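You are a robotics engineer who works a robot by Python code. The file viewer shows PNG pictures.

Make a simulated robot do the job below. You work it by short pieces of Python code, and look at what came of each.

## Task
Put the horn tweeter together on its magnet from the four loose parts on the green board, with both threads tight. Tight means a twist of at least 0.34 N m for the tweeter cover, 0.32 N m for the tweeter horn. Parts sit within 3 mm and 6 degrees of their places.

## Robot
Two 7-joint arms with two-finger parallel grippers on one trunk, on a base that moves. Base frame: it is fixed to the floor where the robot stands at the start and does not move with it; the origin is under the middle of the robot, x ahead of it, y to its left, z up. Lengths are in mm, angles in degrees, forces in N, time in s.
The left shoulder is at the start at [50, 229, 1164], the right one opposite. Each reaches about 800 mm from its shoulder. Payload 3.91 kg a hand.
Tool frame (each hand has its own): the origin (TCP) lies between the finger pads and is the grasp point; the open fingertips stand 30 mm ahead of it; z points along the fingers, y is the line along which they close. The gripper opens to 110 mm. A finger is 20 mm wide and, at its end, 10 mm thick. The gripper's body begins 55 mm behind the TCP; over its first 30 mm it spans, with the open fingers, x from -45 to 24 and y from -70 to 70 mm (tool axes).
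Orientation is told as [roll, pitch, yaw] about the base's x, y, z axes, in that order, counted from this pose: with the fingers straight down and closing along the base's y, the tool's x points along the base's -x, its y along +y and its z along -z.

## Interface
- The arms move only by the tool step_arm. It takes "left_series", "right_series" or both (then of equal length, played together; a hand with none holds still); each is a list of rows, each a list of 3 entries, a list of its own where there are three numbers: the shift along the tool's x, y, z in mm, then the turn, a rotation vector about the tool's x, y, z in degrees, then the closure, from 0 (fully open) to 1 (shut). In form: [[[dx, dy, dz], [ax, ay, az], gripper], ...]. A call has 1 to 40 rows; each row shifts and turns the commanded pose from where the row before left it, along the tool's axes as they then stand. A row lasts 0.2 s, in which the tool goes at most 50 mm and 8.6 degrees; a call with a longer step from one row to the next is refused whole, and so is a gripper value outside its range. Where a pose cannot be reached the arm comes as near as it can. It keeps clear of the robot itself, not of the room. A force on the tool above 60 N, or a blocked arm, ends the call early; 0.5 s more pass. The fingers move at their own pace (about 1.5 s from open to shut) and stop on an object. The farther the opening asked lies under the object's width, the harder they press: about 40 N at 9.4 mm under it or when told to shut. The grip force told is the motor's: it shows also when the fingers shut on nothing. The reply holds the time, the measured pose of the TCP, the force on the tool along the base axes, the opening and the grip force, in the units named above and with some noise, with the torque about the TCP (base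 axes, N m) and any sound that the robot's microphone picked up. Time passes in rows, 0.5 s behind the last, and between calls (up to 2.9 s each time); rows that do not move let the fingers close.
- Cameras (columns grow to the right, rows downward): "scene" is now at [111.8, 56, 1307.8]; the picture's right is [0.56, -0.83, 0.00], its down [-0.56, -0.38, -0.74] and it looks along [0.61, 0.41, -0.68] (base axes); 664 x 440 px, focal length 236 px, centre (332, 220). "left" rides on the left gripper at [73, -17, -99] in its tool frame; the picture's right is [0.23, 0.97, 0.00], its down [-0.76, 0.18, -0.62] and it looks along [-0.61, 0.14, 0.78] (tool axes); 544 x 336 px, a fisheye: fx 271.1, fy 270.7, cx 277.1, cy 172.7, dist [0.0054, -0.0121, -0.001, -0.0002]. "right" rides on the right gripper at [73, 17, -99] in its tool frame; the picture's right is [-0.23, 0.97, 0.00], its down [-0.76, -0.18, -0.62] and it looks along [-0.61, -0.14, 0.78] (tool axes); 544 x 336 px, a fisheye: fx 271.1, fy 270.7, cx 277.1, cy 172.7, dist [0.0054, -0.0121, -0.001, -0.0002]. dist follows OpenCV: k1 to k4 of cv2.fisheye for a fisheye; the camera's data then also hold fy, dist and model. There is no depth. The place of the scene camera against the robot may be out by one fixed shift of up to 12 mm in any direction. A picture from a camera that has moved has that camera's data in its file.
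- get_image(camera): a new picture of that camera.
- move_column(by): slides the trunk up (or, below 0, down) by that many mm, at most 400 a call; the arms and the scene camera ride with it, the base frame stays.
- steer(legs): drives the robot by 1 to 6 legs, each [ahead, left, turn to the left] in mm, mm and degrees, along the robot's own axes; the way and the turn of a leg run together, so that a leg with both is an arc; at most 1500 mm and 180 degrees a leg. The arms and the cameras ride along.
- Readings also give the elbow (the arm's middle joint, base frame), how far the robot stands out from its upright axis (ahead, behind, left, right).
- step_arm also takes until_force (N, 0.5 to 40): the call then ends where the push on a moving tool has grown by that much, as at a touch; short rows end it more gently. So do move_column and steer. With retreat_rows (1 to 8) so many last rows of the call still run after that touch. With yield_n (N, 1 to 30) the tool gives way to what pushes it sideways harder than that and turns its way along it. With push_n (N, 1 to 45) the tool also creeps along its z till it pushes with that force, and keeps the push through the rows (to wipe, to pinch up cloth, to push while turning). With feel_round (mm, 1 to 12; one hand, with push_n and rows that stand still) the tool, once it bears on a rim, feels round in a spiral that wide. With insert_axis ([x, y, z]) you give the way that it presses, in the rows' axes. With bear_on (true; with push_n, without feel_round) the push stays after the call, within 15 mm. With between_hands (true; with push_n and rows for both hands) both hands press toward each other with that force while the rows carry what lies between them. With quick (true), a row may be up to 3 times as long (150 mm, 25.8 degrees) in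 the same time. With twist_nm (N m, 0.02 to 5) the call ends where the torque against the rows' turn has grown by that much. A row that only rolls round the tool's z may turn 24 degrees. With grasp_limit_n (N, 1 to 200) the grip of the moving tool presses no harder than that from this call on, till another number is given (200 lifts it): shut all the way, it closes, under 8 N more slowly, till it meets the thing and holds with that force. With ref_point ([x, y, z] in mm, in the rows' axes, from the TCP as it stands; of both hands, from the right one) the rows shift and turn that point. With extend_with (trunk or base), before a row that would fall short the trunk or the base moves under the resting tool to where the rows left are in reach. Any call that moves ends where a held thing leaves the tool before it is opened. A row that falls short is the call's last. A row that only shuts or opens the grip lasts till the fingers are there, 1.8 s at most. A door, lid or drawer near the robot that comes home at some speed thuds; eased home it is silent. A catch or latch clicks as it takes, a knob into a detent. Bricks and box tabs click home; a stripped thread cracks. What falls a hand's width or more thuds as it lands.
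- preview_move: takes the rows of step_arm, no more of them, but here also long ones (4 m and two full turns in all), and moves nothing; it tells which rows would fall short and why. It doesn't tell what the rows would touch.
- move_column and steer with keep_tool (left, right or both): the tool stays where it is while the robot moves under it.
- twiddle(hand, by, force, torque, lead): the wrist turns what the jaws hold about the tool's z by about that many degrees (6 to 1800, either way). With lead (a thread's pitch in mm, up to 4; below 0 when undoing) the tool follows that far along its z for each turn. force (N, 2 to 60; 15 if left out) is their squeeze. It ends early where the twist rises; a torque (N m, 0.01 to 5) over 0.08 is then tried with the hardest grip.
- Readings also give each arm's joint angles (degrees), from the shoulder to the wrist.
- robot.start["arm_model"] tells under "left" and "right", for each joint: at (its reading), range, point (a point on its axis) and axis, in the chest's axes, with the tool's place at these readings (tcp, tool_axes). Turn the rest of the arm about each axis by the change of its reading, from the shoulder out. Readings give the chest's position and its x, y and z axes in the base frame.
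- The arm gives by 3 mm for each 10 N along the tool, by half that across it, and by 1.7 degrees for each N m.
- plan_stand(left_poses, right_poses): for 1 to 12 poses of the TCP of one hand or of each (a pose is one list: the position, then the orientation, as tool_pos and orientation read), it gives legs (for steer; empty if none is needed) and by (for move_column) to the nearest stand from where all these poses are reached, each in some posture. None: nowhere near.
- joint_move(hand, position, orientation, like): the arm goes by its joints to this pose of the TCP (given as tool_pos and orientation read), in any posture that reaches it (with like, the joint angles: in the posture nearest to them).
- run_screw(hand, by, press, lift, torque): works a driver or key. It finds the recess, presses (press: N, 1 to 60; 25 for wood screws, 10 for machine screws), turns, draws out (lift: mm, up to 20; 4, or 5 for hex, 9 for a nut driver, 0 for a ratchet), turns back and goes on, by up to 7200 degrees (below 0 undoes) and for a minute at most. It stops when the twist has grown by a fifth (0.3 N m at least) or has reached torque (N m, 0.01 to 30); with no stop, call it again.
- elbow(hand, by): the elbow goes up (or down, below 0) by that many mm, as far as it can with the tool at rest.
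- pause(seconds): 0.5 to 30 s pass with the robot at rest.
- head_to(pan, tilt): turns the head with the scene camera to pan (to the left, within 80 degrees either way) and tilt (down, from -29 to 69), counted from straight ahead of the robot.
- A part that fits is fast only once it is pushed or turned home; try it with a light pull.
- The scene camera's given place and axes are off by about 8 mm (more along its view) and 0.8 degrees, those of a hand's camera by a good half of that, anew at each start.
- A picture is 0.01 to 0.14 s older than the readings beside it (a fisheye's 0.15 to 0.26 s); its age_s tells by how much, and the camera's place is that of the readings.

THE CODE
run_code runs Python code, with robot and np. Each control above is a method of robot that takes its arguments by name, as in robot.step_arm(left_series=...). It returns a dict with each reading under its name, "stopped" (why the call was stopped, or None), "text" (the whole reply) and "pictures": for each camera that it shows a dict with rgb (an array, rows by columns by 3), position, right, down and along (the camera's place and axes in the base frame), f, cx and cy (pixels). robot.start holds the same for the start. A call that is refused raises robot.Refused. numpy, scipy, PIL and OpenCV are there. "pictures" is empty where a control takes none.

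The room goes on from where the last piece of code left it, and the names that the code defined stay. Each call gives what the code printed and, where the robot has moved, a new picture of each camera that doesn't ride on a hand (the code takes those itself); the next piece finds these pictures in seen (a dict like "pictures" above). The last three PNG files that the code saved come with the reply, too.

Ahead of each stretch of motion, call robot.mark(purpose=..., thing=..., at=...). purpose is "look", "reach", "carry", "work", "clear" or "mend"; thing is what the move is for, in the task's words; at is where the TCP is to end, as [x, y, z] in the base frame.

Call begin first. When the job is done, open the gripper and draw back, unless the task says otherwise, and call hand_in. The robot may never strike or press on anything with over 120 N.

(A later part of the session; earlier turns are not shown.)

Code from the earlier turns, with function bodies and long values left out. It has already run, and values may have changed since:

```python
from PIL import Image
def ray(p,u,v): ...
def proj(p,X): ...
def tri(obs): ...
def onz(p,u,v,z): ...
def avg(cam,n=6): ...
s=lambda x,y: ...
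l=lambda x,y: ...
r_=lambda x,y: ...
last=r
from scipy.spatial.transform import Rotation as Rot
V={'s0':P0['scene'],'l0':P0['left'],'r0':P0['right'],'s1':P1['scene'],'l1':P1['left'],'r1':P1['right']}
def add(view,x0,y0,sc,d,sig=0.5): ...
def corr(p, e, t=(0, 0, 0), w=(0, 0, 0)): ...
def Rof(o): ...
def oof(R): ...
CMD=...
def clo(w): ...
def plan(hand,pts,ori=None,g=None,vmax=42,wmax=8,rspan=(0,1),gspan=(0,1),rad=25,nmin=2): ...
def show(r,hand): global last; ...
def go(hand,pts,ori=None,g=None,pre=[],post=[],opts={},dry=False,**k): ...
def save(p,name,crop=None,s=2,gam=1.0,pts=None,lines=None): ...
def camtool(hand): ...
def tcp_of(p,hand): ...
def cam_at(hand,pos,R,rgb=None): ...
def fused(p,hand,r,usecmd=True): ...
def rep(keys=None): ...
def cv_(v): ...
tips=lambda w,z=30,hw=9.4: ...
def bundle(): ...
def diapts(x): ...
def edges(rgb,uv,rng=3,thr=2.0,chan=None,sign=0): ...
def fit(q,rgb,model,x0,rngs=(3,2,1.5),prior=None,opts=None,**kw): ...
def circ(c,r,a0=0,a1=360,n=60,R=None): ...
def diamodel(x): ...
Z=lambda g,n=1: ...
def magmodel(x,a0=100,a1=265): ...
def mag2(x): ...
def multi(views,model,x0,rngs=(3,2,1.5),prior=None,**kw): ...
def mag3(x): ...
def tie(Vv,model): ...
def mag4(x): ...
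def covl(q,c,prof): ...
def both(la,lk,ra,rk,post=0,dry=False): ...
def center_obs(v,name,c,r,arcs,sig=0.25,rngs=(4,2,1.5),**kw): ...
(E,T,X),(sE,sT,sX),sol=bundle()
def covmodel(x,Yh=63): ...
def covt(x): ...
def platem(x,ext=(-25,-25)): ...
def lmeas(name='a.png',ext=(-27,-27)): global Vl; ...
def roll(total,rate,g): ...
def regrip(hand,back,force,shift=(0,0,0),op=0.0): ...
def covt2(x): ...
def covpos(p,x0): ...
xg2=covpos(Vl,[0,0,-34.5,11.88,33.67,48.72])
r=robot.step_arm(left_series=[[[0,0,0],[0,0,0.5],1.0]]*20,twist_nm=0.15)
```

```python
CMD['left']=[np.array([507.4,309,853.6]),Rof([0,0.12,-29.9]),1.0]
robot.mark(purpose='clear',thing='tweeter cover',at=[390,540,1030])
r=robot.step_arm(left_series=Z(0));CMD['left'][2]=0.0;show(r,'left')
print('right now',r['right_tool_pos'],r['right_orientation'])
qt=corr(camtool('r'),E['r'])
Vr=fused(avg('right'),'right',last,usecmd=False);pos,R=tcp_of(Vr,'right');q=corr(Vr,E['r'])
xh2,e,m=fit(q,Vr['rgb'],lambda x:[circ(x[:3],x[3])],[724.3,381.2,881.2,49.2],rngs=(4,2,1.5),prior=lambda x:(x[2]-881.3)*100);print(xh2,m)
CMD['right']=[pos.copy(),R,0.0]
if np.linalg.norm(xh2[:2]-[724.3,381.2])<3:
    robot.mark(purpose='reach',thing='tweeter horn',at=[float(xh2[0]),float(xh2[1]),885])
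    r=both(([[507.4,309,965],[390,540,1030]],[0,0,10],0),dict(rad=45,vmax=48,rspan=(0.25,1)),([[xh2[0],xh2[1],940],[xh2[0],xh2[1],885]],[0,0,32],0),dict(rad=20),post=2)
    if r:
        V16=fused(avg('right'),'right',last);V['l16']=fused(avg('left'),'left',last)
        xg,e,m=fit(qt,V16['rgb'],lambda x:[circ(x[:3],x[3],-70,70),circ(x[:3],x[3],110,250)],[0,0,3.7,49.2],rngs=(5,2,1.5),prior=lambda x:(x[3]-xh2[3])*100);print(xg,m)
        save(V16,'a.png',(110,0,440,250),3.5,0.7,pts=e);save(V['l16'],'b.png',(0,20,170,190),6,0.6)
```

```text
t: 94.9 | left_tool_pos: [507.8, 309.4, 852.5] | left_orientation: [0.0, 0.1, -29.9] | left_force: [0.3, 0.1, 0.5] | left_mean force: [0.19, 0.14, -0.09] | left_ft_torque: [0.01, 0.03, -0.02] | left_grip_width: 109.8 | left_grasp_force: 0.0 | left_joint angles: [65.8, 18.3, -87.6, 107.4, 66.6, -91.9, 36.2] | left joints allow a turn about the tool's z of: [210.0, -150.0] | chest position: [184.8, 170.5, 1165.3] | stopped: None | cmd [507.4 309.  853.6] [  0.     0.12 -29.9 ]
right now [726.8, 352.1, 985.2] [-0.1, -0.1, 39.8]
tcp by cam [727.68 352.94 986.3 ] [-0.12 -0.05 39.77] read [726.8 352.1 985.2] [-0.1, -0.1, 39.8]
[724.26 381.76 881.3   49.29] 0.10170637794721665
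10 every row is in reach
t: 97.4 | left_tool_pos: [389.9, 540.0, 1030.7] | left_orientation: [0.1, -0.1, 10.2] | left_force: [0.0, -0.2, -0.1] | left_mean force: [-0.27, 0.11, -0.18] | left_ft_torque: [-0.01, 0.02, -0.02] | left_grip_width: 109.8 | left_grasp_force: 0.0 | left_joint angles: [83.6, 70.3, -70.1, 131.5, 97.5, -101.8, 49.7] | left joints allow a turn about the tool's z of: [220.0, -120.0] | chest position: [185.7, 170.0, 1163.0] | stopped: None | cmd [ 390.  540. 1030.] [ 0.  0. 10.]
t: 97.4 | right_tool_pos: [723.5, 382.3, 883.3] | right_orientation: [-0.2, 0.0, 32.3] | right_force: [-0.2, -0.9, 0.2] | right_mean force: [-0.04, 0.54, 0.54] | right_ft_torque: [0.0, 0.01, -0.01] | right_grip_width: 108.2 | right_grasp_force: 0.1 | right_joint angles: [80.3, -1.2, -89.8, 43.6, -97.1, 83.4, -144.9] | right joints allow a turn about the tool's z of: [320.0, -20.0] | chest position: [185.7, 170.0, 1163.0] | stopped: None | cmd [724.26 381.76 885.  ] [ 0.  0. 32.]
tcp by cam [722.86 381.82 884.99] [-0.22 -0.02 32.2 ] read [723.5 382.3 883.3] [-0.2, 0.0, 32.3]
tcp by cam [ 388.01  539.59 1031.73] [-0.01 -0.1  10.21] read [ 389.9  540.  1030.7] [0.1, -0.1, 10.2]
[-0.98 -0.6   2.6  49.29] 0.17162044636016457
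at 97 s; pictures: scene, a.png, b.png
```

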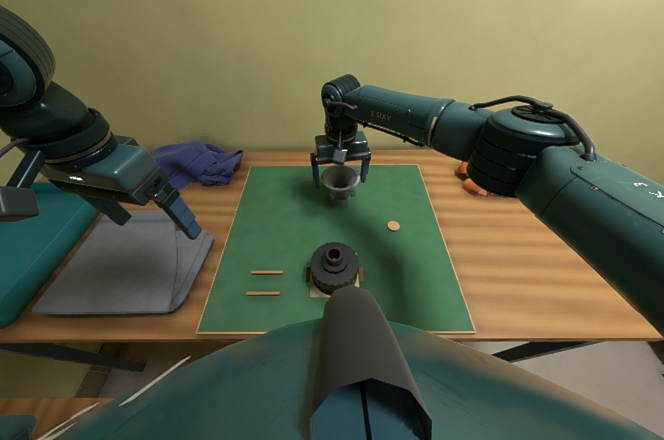

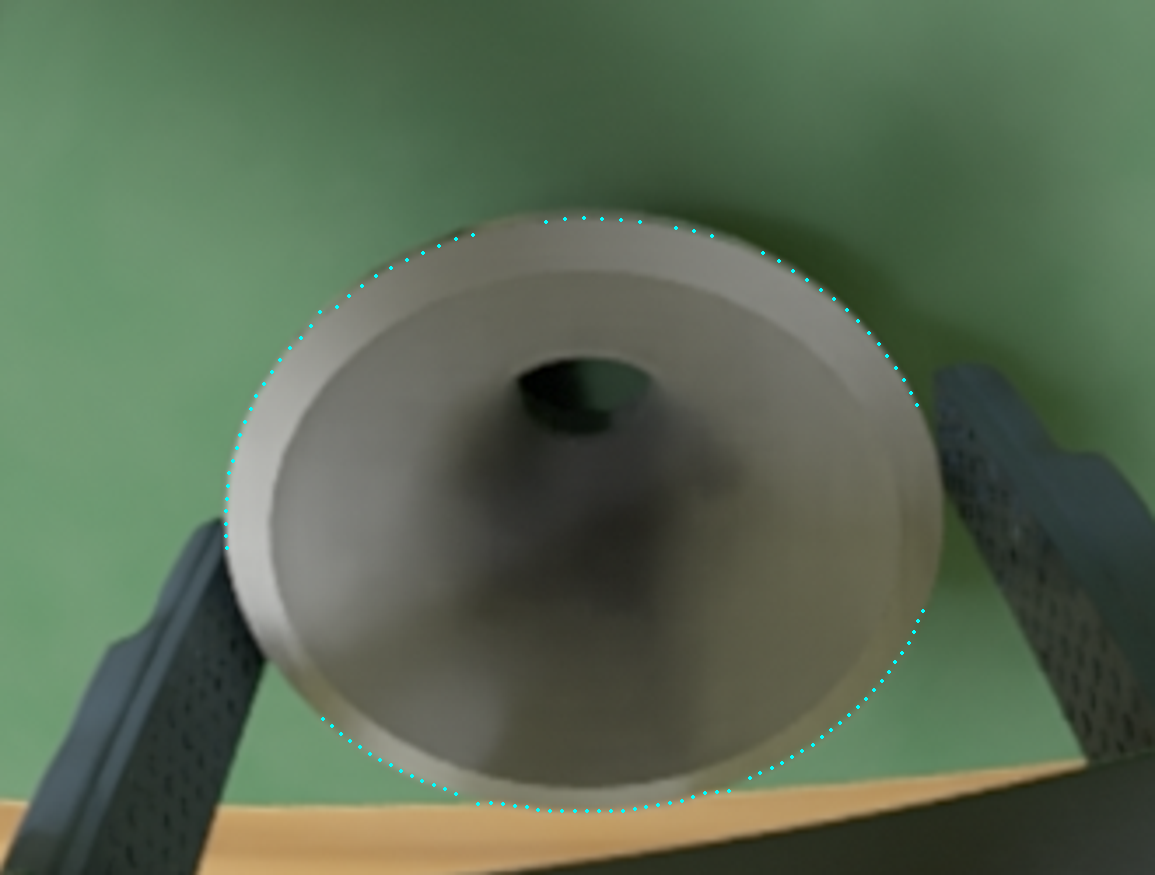

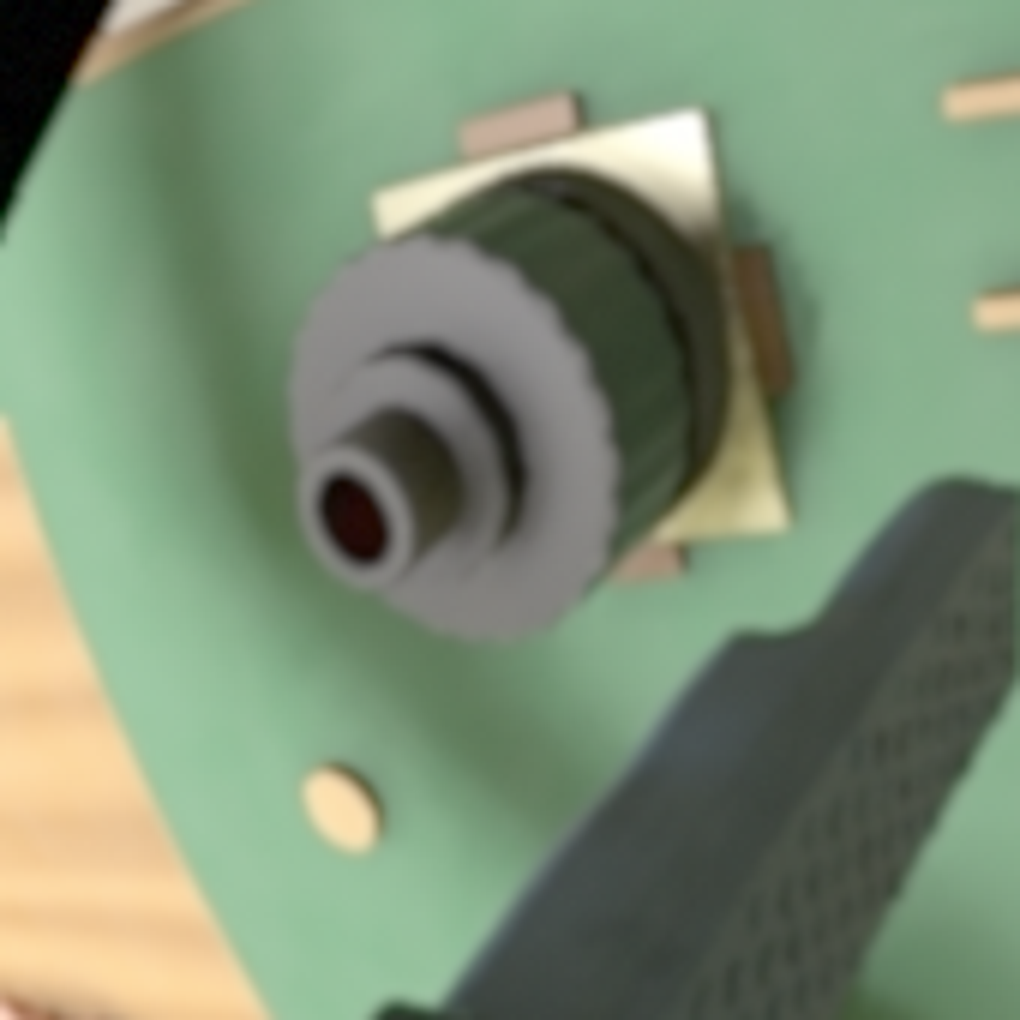

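```python
robot.mark(purpose='reach',thing='tweeter horn',at=[724.5,381.8,884.5])
d=np.array([-0.9,-0.4,0])
r=robot.step_arm(right_series=[[d.tolist(),[0,0,0],clo(104)]]+Z(1),grasp_limit_n=22);CMD['right'][0]=CMD['right'][0]+CMD['right'][1]@d;CMD['right'][2]=1.0;show(r,'right')
def hornt(x):
    R=Rot.from_euler('xy',x[5:7],degrees=True).as_matrix()
    return [circ(x[:3],x[3],-80,80,R=R),circ(x[:3],x[3],125,235,R=R),circ(x[:3],x[4],-240,60,90,R=R)]
V17=avg('right')
xg0,e,m=fit(qt,V17['rgb'],hornt,[0,0,2.6,49.29,43.3,0,0],rngs=(4,2,1.5),prior=lambda x:[(x[3]-49.29)*100,x[5]*100,x[6]*100],thr=1);print(xg0,m)
args=([[724.8,381.8,960],[600,341,1018],[508,308.8,1012],[508,308.8,986]],[0,0,93]);kw=dict(rad=45,vmax=42,rspan=(0.3,0.95))
t=robot.preview_move(right_series=plan('right',*args,**kw)[0])['text'];print(t)
if 94<r['right_grip_width']<102 and 'every row' in t:
    robot.mark(purpose='carry',thing='tweeter horn',at=[508,308.8,968])
    r=go('right',*args,post=Z(1,2),**kw)
    V18=fused(avg('right'),'right',last);L18=avg('left')
    save(V18,'a.png',(110,0,440,250),3.5,0.7);save(L18,'b.png',(0,20,170,190),6,0.6)
```

```text
t: 98.8 | right_tool_pos: [724.5, 381.2, 885.7] | right_orientation: [-0.1, 0.0, 32.3] | right_force: [0.2, 0.1, 0.1] | right_ft_torque: [0.05, 0.01, 0.02] | right_grip_width: 95.0 | right_grasp_force: 19.3 | right_joint angles: [80.4, -1.1, -89.7, 43.5, -97.0, 83.4, -145.1] | right joints allow a turn about the tool's z of: [320.0, -20.0] | chest position: [185.8, 170.0, 1162.9] | stopped: None | cmd [725.23 381.89 885.  ] [ 0.  0. 32.]
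[-0.01 -0.36  3.78 49.29 43.11  0.    0.  ] 0.10951668143221865
every row is in reach
t: 102.3 | right_tool_pos: [508.3, 308.8, 985.3] | right_orientation: [0.1, -0.1, 92.8] | right_force: [0.4, -0.1, -0.8] | right_mean force: [0.35, 0.29, -1.23] | right_ft_torque: [-0.01, 0.0, 0.0] | right_grip_width: 95.0 | right_grasp_force: 19.3 | right_joint angles: [87.6, 15.5, -85.3, 109.7, -90.7, 94.4, -156.6] | right joints allow a turn about the tool's z of: [330.0, -10.0] | chest position: [185.8, 170.0, 1163.0] | stopped: None | cmd [508.  308.8 986. ] [ 0.  0. 93.]
tcp by cam [507.28 309.   986.65] [ 0.18 -0.16 92.81] read [508.3 308.8 985.3] [0.1, -0.1, 92.8]
at 102 s; pictures: scene, a.png, b.png
```

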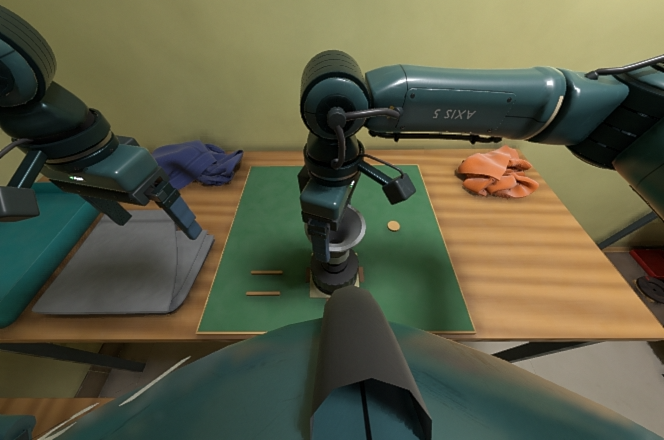

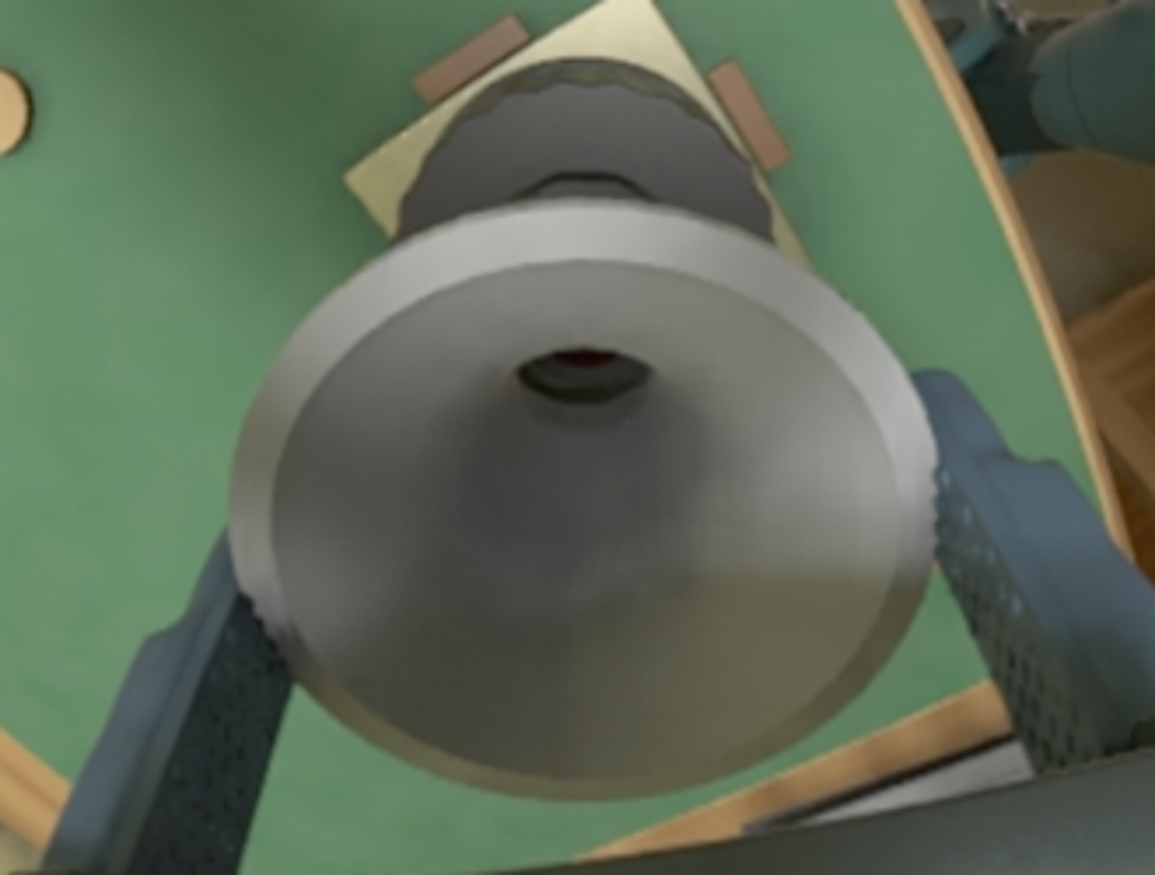

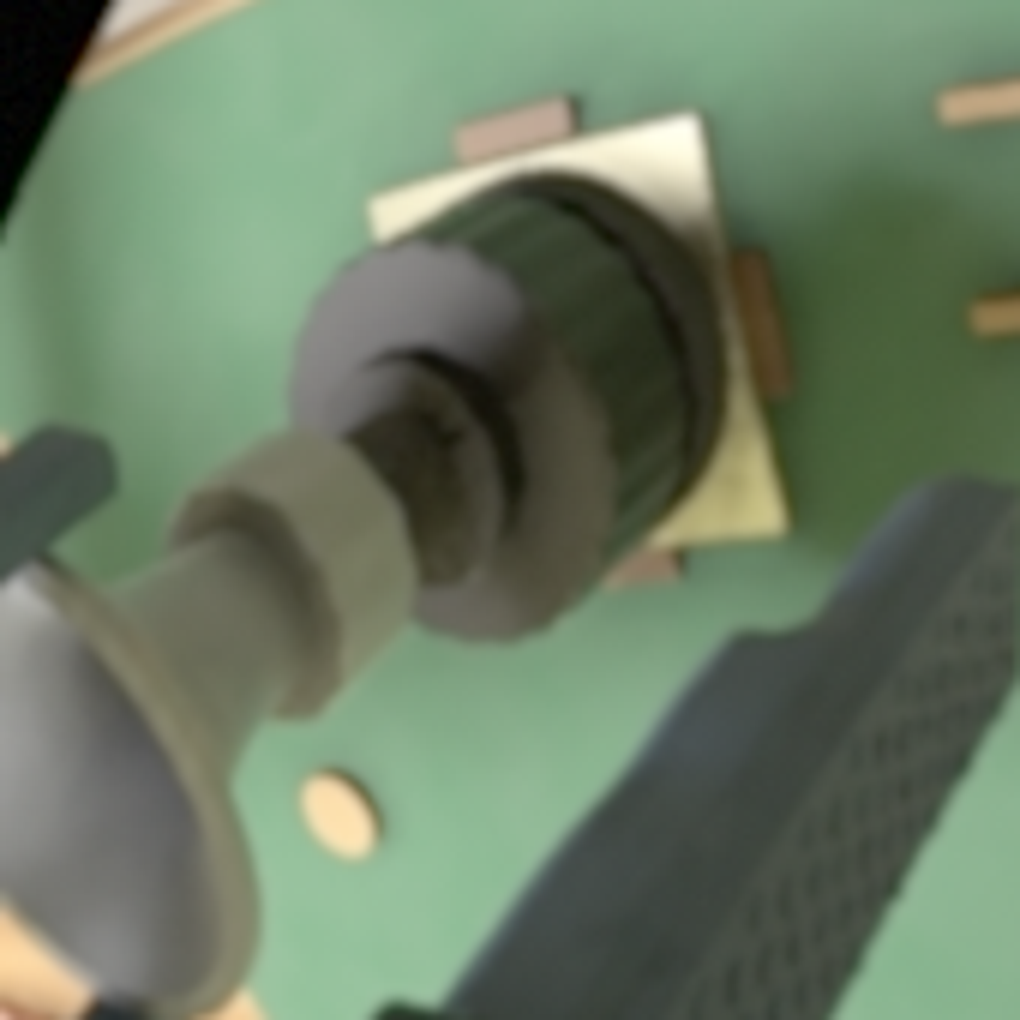

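```python
q=corr(V18,E['r']);pos,R=tcp_of(V18,'right')
def asm(x,yl=80):
    c=np.array([x[0],x[1],x[2]-29.8]);Rz=Rot.from_euler('z',x[3],degrees=True).as_matrix();h=52.4
    return [c+np.linspace(a,b,20)@Rz.T for a,b in(([-h,-50,0],[-h,-22,0]),([-h,45,0],[-h,22,0]),([-45,h,0],[-22,h,0]),([22,h,0],[45,h,0]),([-50,-h,0],[-32,-h,0]))]+[circ([x[0],x[1],x[2]+24.9],48.72,yl+100,yl+260,80)]
for w in(0.05,5):
    xm,e,m=fit(q,V18['rgb'],asm,[507.8,308.8,830.5,112.6],rngs=(3,2,1.5),prior=lambda x:(x[2]-830.4)*w);print(xm,m)
for p in(V17,V18):
    xg,e2,m=fit(qt,p['rgb'],hornt,xg0,rngs=(3,2,1.5),prior=lambda x:[(x[3]-49.29)*100,(x[4]-43.11)*100],thr=1);print(xg,m)
w=pos+R@(xg0[:3]+[0,0,84]);print('horn bottom',w,'off',xm[:2]-w[:2])
save(V18,'a.png',(190,0,370,130),6,0.7,pts=np.r_[e,e2])
a=[]
for p in(V17,V18):
    save(p,'t.png',(245,50,310,130),8,0.7);a.append(np.array(Image.open('t.png')))
Image.fromarray(np.hstack(a)).save('t.png')
```

```text
[507.63 309.58 830.22 112.44] 0.19227438948705775
[507.62 309.57 830.39 112.44] 0.19202469675804526
[ 0.05 -0.28  3.53 49.29 43.11  0.14  0.35] 0.10118363501094191
[ 0.03 -0.3   3.6  49.29 43.11  0.07  0.27] 0.10234311600592388
horn bottom [508.   309.08 898.2 ] off [-0.38  0.49]
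at 102 s; pictures: a.png, t.png
```

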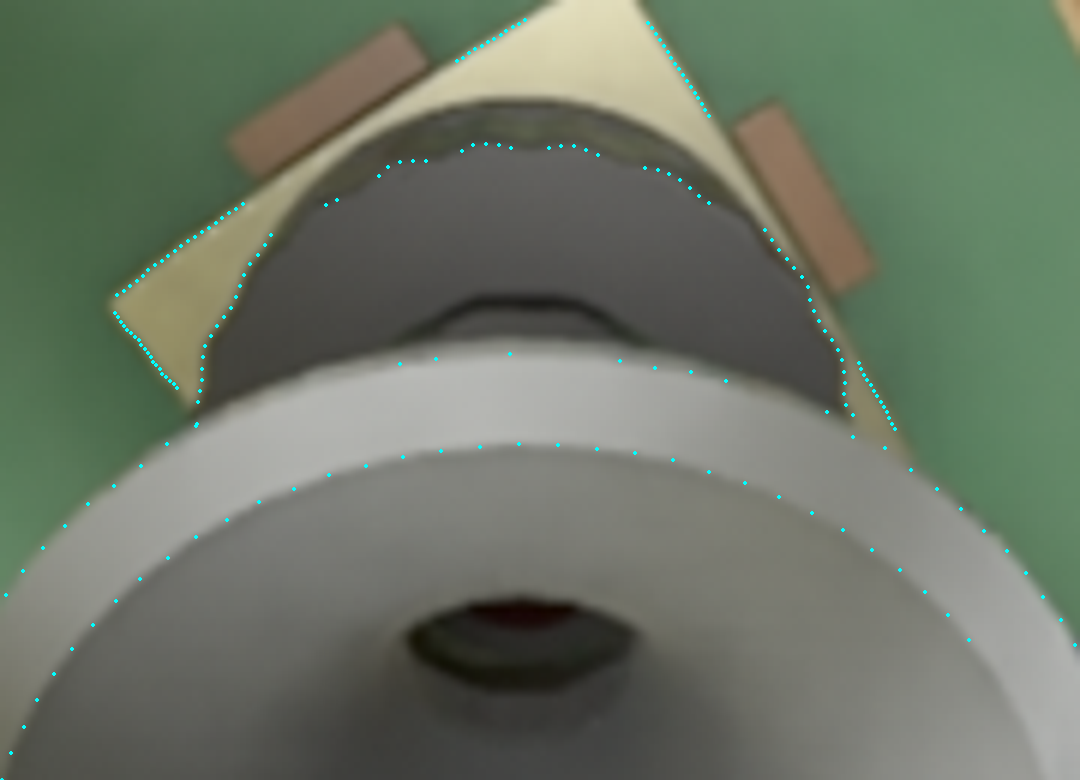

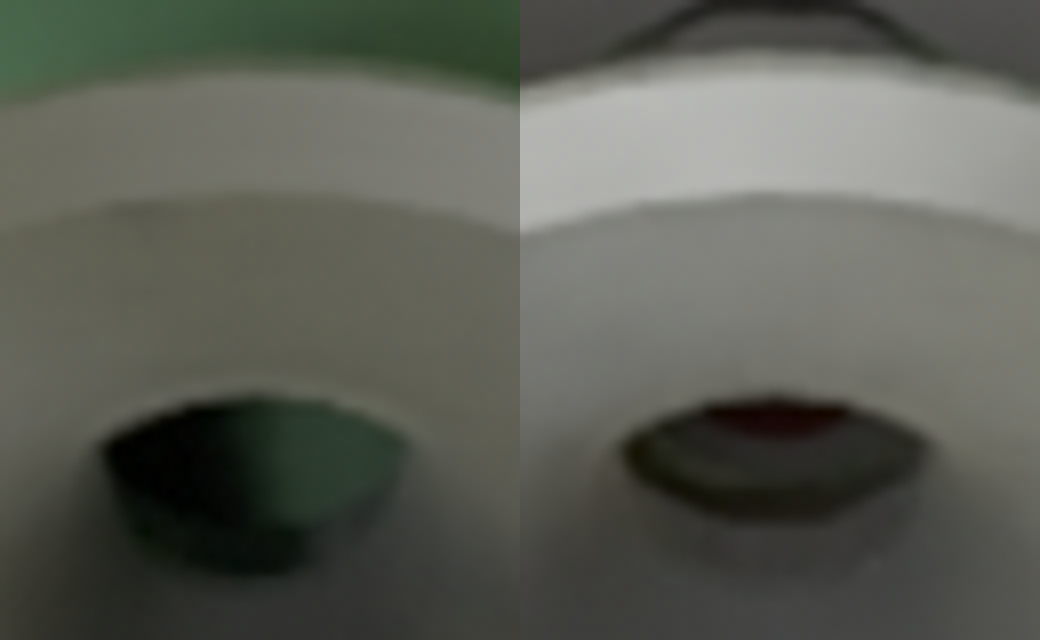

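```python
CMD['right'][0]=pos.copy();t=pos[:2]+[-0.4,0.45]
robot.mark(purpose='carry',thing='tweeter horn',at=[float(t[0]),float(t[1]),968])
r=go('right',[[*t,983],[*t,957]],[0,0,93],vmax=3,rad=1,opts=dict(until_force=4))
def rmeas(name='a.png',left='b.png'):
    global Vr,xgh
    Vr=fused(avg('right'),'right',last,usecmd=False)
    q=corr(Vr,E['r']);pos,R=tcp_of(Vr,'right');yaw=oof(R)[2];e=np.zeros((0,2))
    if abs(yaw-93)<12:
        xm,e,m=fit(q,Vr['rgb'],asm,[507.7,309.3,830.4,112.5],rngs=(4,2,1.5),prior=lambda x:[(x[2]-830.4)*0.05]);print('mag',xm,m,'tcp-mag',pos-xm[:3])
    xgh,e2,m=fit(qt,Vr['rgb'],hornt,xg0,rngs=(5,3,2,1.5),prior=lambda x:[(x[3]-49.29)*100,(x[4]-43.11)*100],thr=1);print('horn in tool',xgh,m,'rim',pos+R@xgh[:3])
    save(Vr,name,(140,0,410,250),3.5,0.7,pts=np.r_[e,e2])
    if left: save(avg('left'),left,(0,20,170,210),5,0.6)
rmeas()
```

```text
t: 104.8 | right_tool_pos: [507.9, 310.4, 964.8] | right_orientation: [0.0, -0.1, 92.9] | right_force: [0.6, 0.6, 1.2] | right_ft_torque: [0.04, -0.03, 0.05] | right_grip_width: 94.6 | right_grasp_force: 18.8 | right_joint angles: [85.7, 15.5, -87.3, 109.8, -93.5, 92.6, -156.7] | right joints allow a turn about the tool's z of: [330.0, -10.0] | chest position: [185.8, 170.0, 1162.9] | stopped in row 10 (right hand): the force on the tool changed by as much as was asked; the commanded pose now lies on the row's line, as far along as the tool got | stopped: stopped in row 10 (right hand): the force on the tool changed by as much as was asked; the commanded pose now lies on the row's line, as far along as the tool got | cmd [507.9 310.4 964.8] [ 0.  0. 93.]
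tcp by cam [505.6  309.02 966.78] [ 0.03 -0.23 92.75] read [507.9 310.4 964.8] [0.0, -0.1, 92.9]
mag [507.08 309.24 830.4  112.33] 0.1749694892401684 tcp-mag [ -0.33   0.47 135.39]
horn in tool [-0.4  -0.23  3.71 49.29 43.11  0.    0.45] 0.11413886708742632 rim [506.96 310.13 962.08]
at 105 s; pictures: scene, a.png, b.png
```

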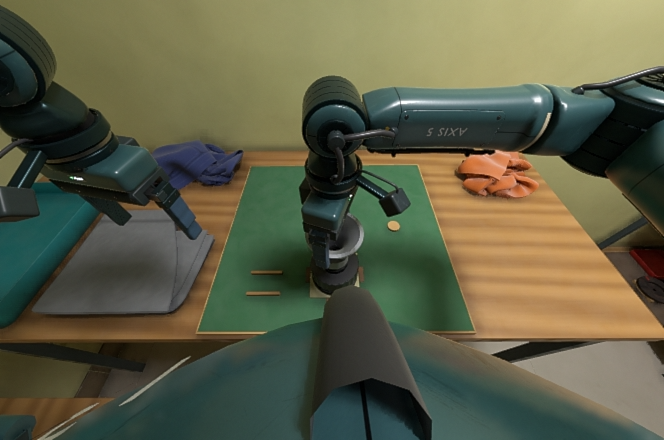

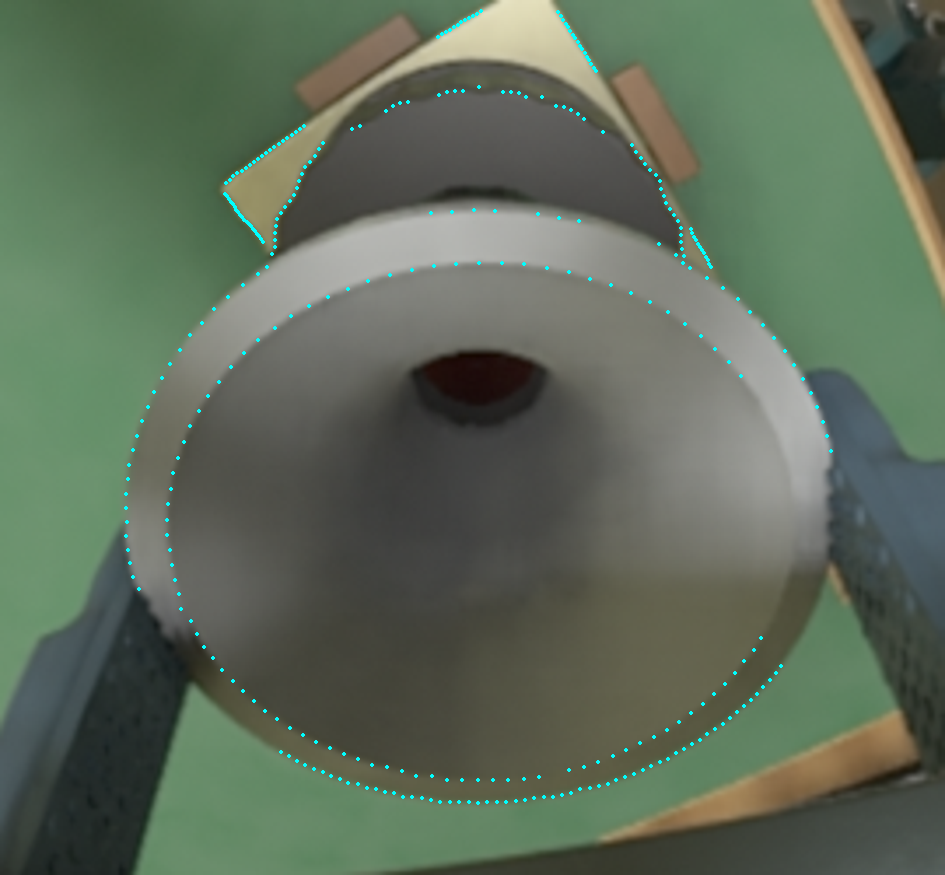

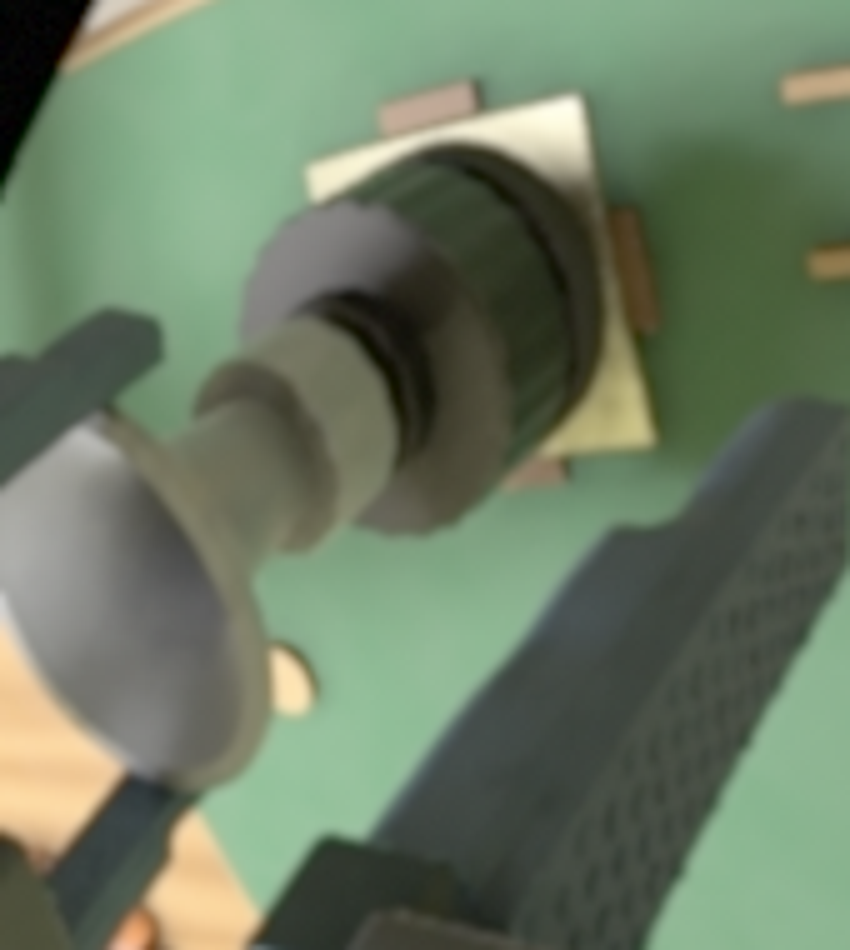

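```python
robot.mark(purpose='work',thing='tweeter horn',at=[507.4,309.3,963])
r=robot.step_arm(right_series=roll(320,18,1),push_n=4,twist_nm=0.2,grasp_limit_n=12);show(r,'right');rmeas()
```

```text
t: 109.0 | right_tool_pos: [506.2, 308.6, 963.3] | right_orientation: [-0.2, 0.0, 133.0] | right_force: [0.2, 0.8, 2.4] | right_ft_torque: [-0.01, 0.05, 0.06] | right_grip_width: 94.5 | right_grasp_force: 11.3 | right_joint angles: [75.4, 14.3, -77.7, 109.9, -100.8, 102.7, 162.1] | right joints allow a turn about the tool's z of: [10.0, -330.0] | chest position: [185.7, 170.0, 1163.0] | stopped: None | cmd [507.9 310.4 964.8] [ 0.  0. 93.]
tcp by cam [507.13 308.37 963.12] [ -0.17  -0.05 132.81] read [506.2 308.6 963.3] [-0.2, 0.0, 133.0]
horn in tool [-0.85 -0.18  3.36 49.29 43.11 -0.28  0.33] 0.10414851641659392 rim [506.22 309.24 959.85]
at 109 s; pictures: scene, a.png, b.png
```

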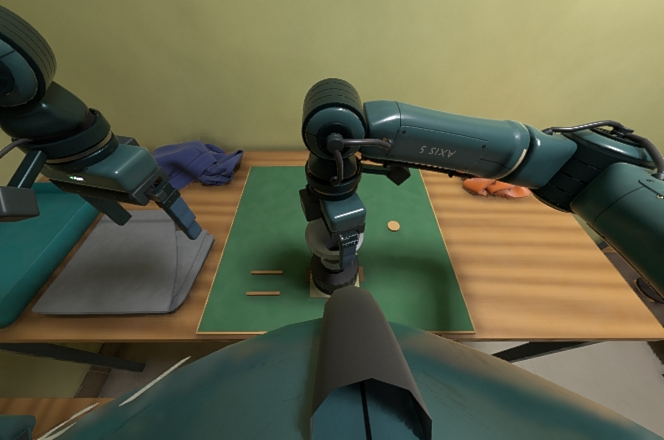

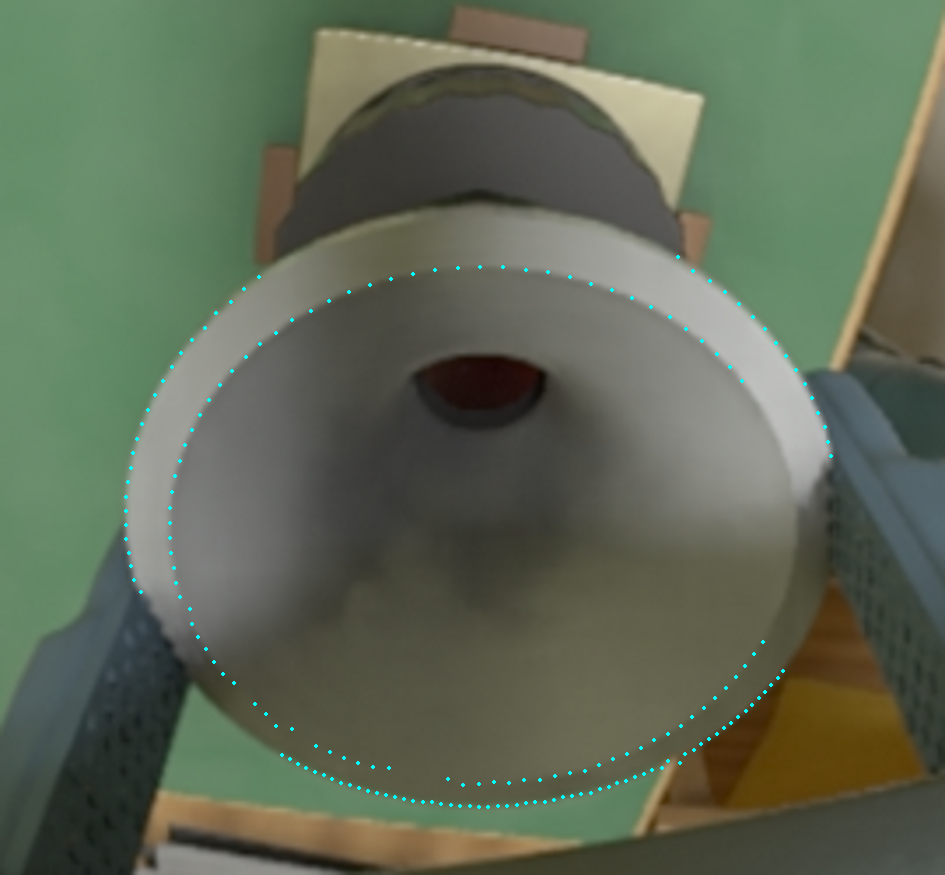

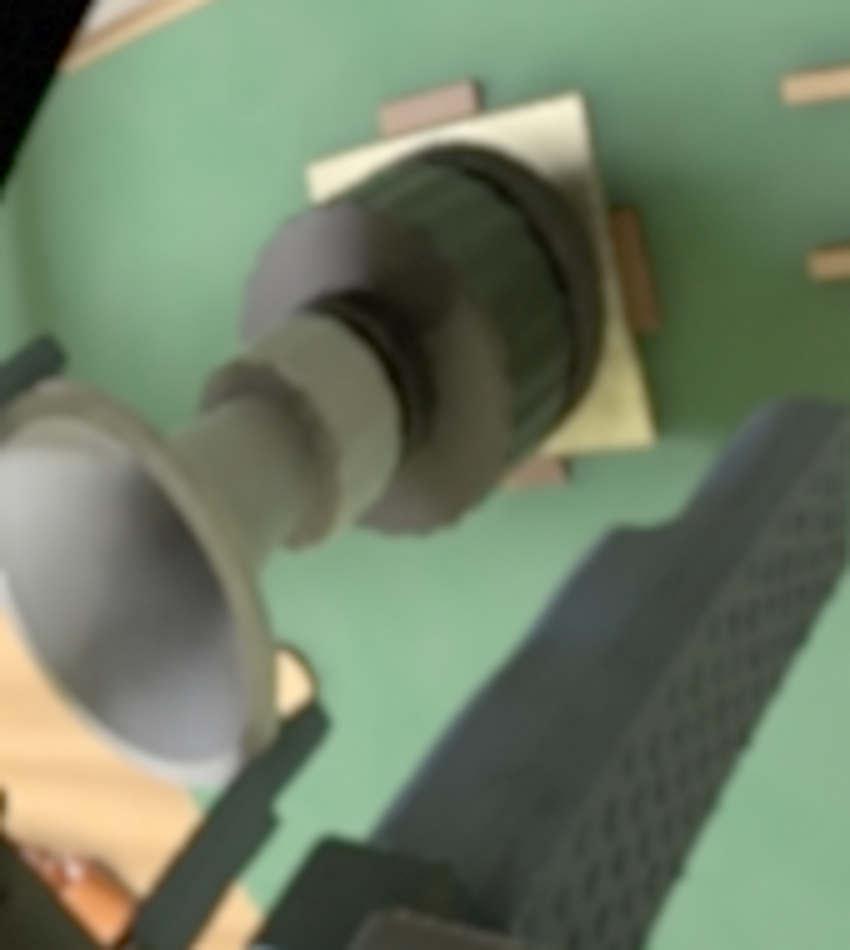

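```python
robot.mark(purpose='work',thing='tweeter horn',at=[507.2,309.2,961.5])
r=regrip('right',320,9,shift=(0,0.2,1.5));rmeas('c.png',None)
if np.abs(xgh[:2]).max()<2.2 and 93<r['right_grip_width']<100:
    r=robot.step_arm(right_series=roll(320,15,1),push_n=3,twist_nm=0.2,grasp_limit_n=9,ref_point=[float(xgh[0]),0,0]);show(r,'right');rmeas()
```

```text
t: 114.4 | right_tool_pos: [506.7, 308.7, 964.4] | right_orientation: [0.1, 0.0, 93.2] | right_force: [1.6, 0.2, 0.1] | right_ft_torque: [0.02, 0.02, 0.0] | right_grip_width: 97.3 | right_grasp_force: 10.6 | right_joint angles: [86.7, 15.5, -88.6, 109.7, -92.8, 91.5, -156.9] | right joints allow a turn about the tool's z of: [330.0, -10.0] | chest position: [185.8, 170.0, 1163.4] | stopped: None | cmd [507.9 310.4 964.8] [ 0.  0. 93.]
tcp by cam [507.8  309.88 964.81] [-0.09 -0.14 93.15] read [506.7 308.7 964.4] [0.1, 0.0, 93.2]
mag [507.47 308.94 830.63 112.38] 0.22149995074032713 tcp-mag [ -0.22   0.34 133.97]
horn in tool [-0.38 -0.17  4.39 49.29 43.11 -0.03  0.41] 0.10698387621719944 rim [507.4  309.68 960.21]
t: 119.4 | right_tool_pos: [506.6, 310.0, 963.2] | right_orientation: [0.0, 0.0, 133.0] | right_force: [0.0, 0.9, 2.7] | right_ft_torque: [0.01, 0.01, 0.05] | right_grip_width: 97.3 | right_grasp_force: 10.7 | right_joint angles: [77.3, 14.6, -79.8, 109.6, -99.2, 100.6, 162.1] | right joints allow a turn about the tool's z of: [10.0, -330.0] | chest position: [185.7, 170.0, 1163.4] | stopped: None | cmd [507.9 310.4 964.8] [ 0.  0. 93.]
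tcp by cam [507.76 309.46 962.07] [  0.09   0.01 133.17] read [506.6 310.  963.2] [0.0, 0.0, 133.0]
horn in tool [-0.72 -0.17  3.88 49.29 43.11 -0.04  0.36] 0.10083497999190569 rim [506.81 310.37 958.75]
at 119 s; pictures: scene, c.png, a.png, b.png
```

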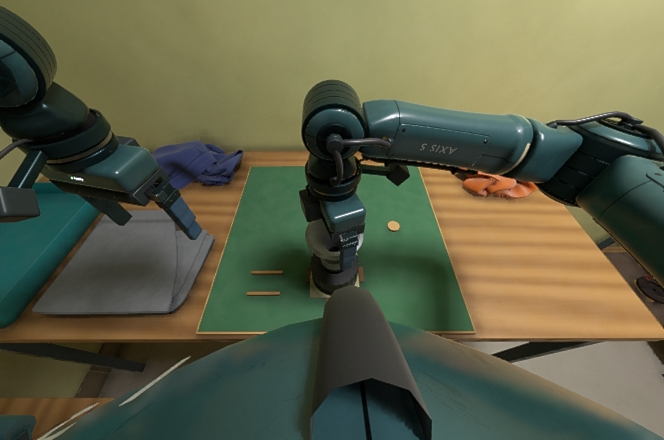

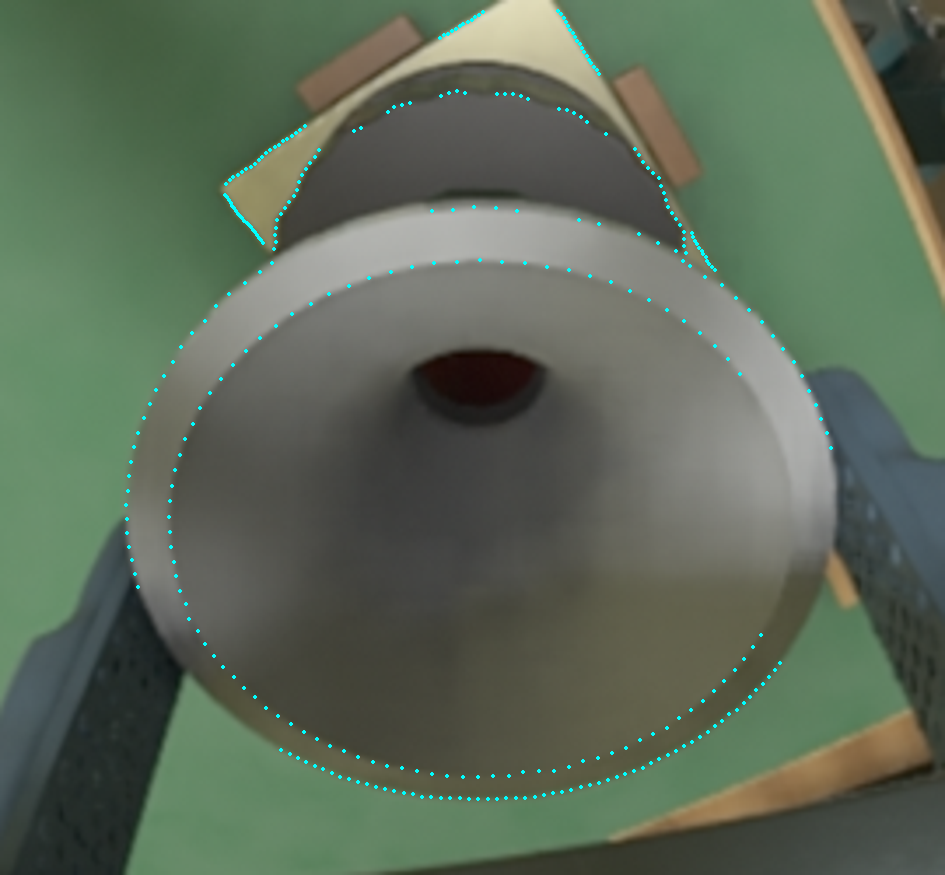

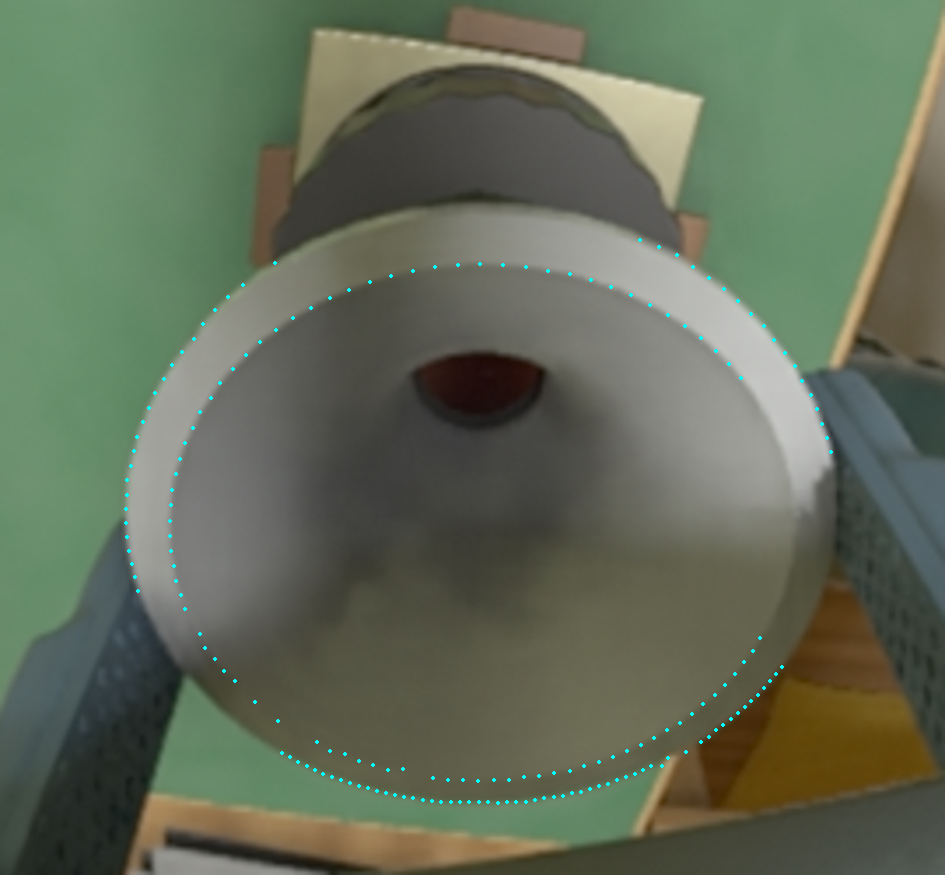

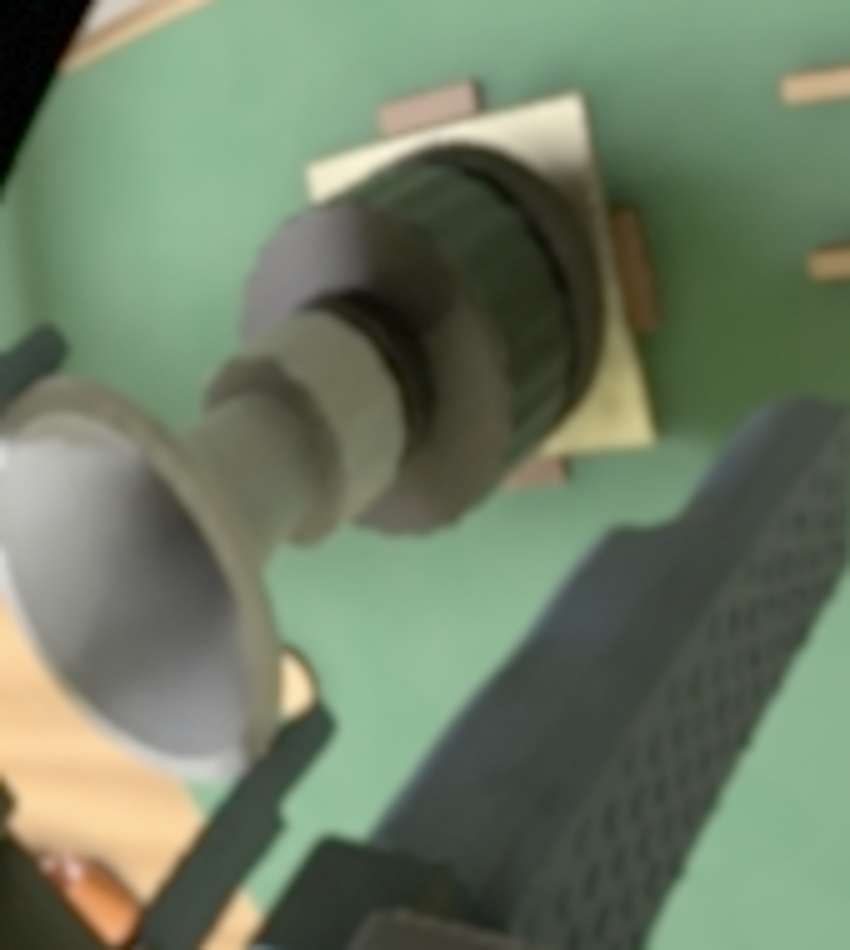

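```python
def stroke(z,rate=14,shift=(0,0.2,1.0)):
    robot.mark(purpose='work',thing='tweeter horn',at=[507.2,309.4,z])
    r=regrip('right',320,9,shift=shift);rmeas('a.png',None)
    if np.abs(xgh[:2]).max()<2.2 and 93<r['right_grip_width']<100:
        r=robot.step_arm(right_series=roll(320,rate,1),push_n=3,twist_nm=0.2,grasp_limit_n=8,ref_point=[float(xgh[0]),0,0]);show(r,'right');rmeas()
stroke(961)
```

```text
t: 124.8 | right_tool_pos: [506.7, 310.5, 963.5] | right_orientation: [-0.1, 0.1, 92.8] | right_force: [1.4, 0.1, 2.7] | right_ft_torque: [-0.02, -0.01, 0.0] | right_grip_width: 97.0 | right_grasp_force: 8.5 | right_joint angles: [86.5, 15.4, -88.8, 109.6, -93.1, 91.5, -156.6] | right joints allow a turn about the tool's z of: [330.0, -10.0] | chest position: [185.7, 169.9, 1163.4] | stopped: None | cmd [507.9 310.4 964.8] [ 0.  0. 93.]
tcp by cam [507.21 310.11 962.74] [-0.17  0.08 92.81] read [506.7 310.5 963.5] [-0.1, 0.1, 92.8]
mag [507.3  309.99 831.18 112.27] 0.18602027574259505 tcp-mag [ -0.35   0.32 131.95]
horn in tool [-0.37 -0.17  4.26 49.29 43.11 -0.11  0.24] 0.105132518075298 rim [507.12 310.68 958.86]
t: 130.0 | right_tool_pos: [508.5, 308.4, 958.6] | right_orientation: [0.2, -0.1, 133.2] | right_force: [1.5, -2.1, 0.4] | right_ft_torque: [-0.05, 0.06, 0.08] | right_grip_width: 94.3 | right_grasp_force: 6.7 | right_joint angles: [76.0, 14.6, -79.2, 109.6, -100.3, 101.1, 161.6] | right joints allow a turn about the tool's z of: [10.0, -330.0] | chest position: [185.9, 169.7, 1163.3] | stopped: None | cmd [507.9 310.4 964.8] [ 0.  0. 93.]
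tcp by cam [508.42 308.5  957.95] [  0.14  -0.07 133.31] read [508.5 308.4 958.6] [0.2, -0.1, 133.2]
horn in tool [-1.37 -0.12  1.55 49.29 43.11  0.2   0.12] 0.10788029859949118 rim [507.6  309.53 956.73]
at 130 s; pictures: scene, a.png, b.png
```

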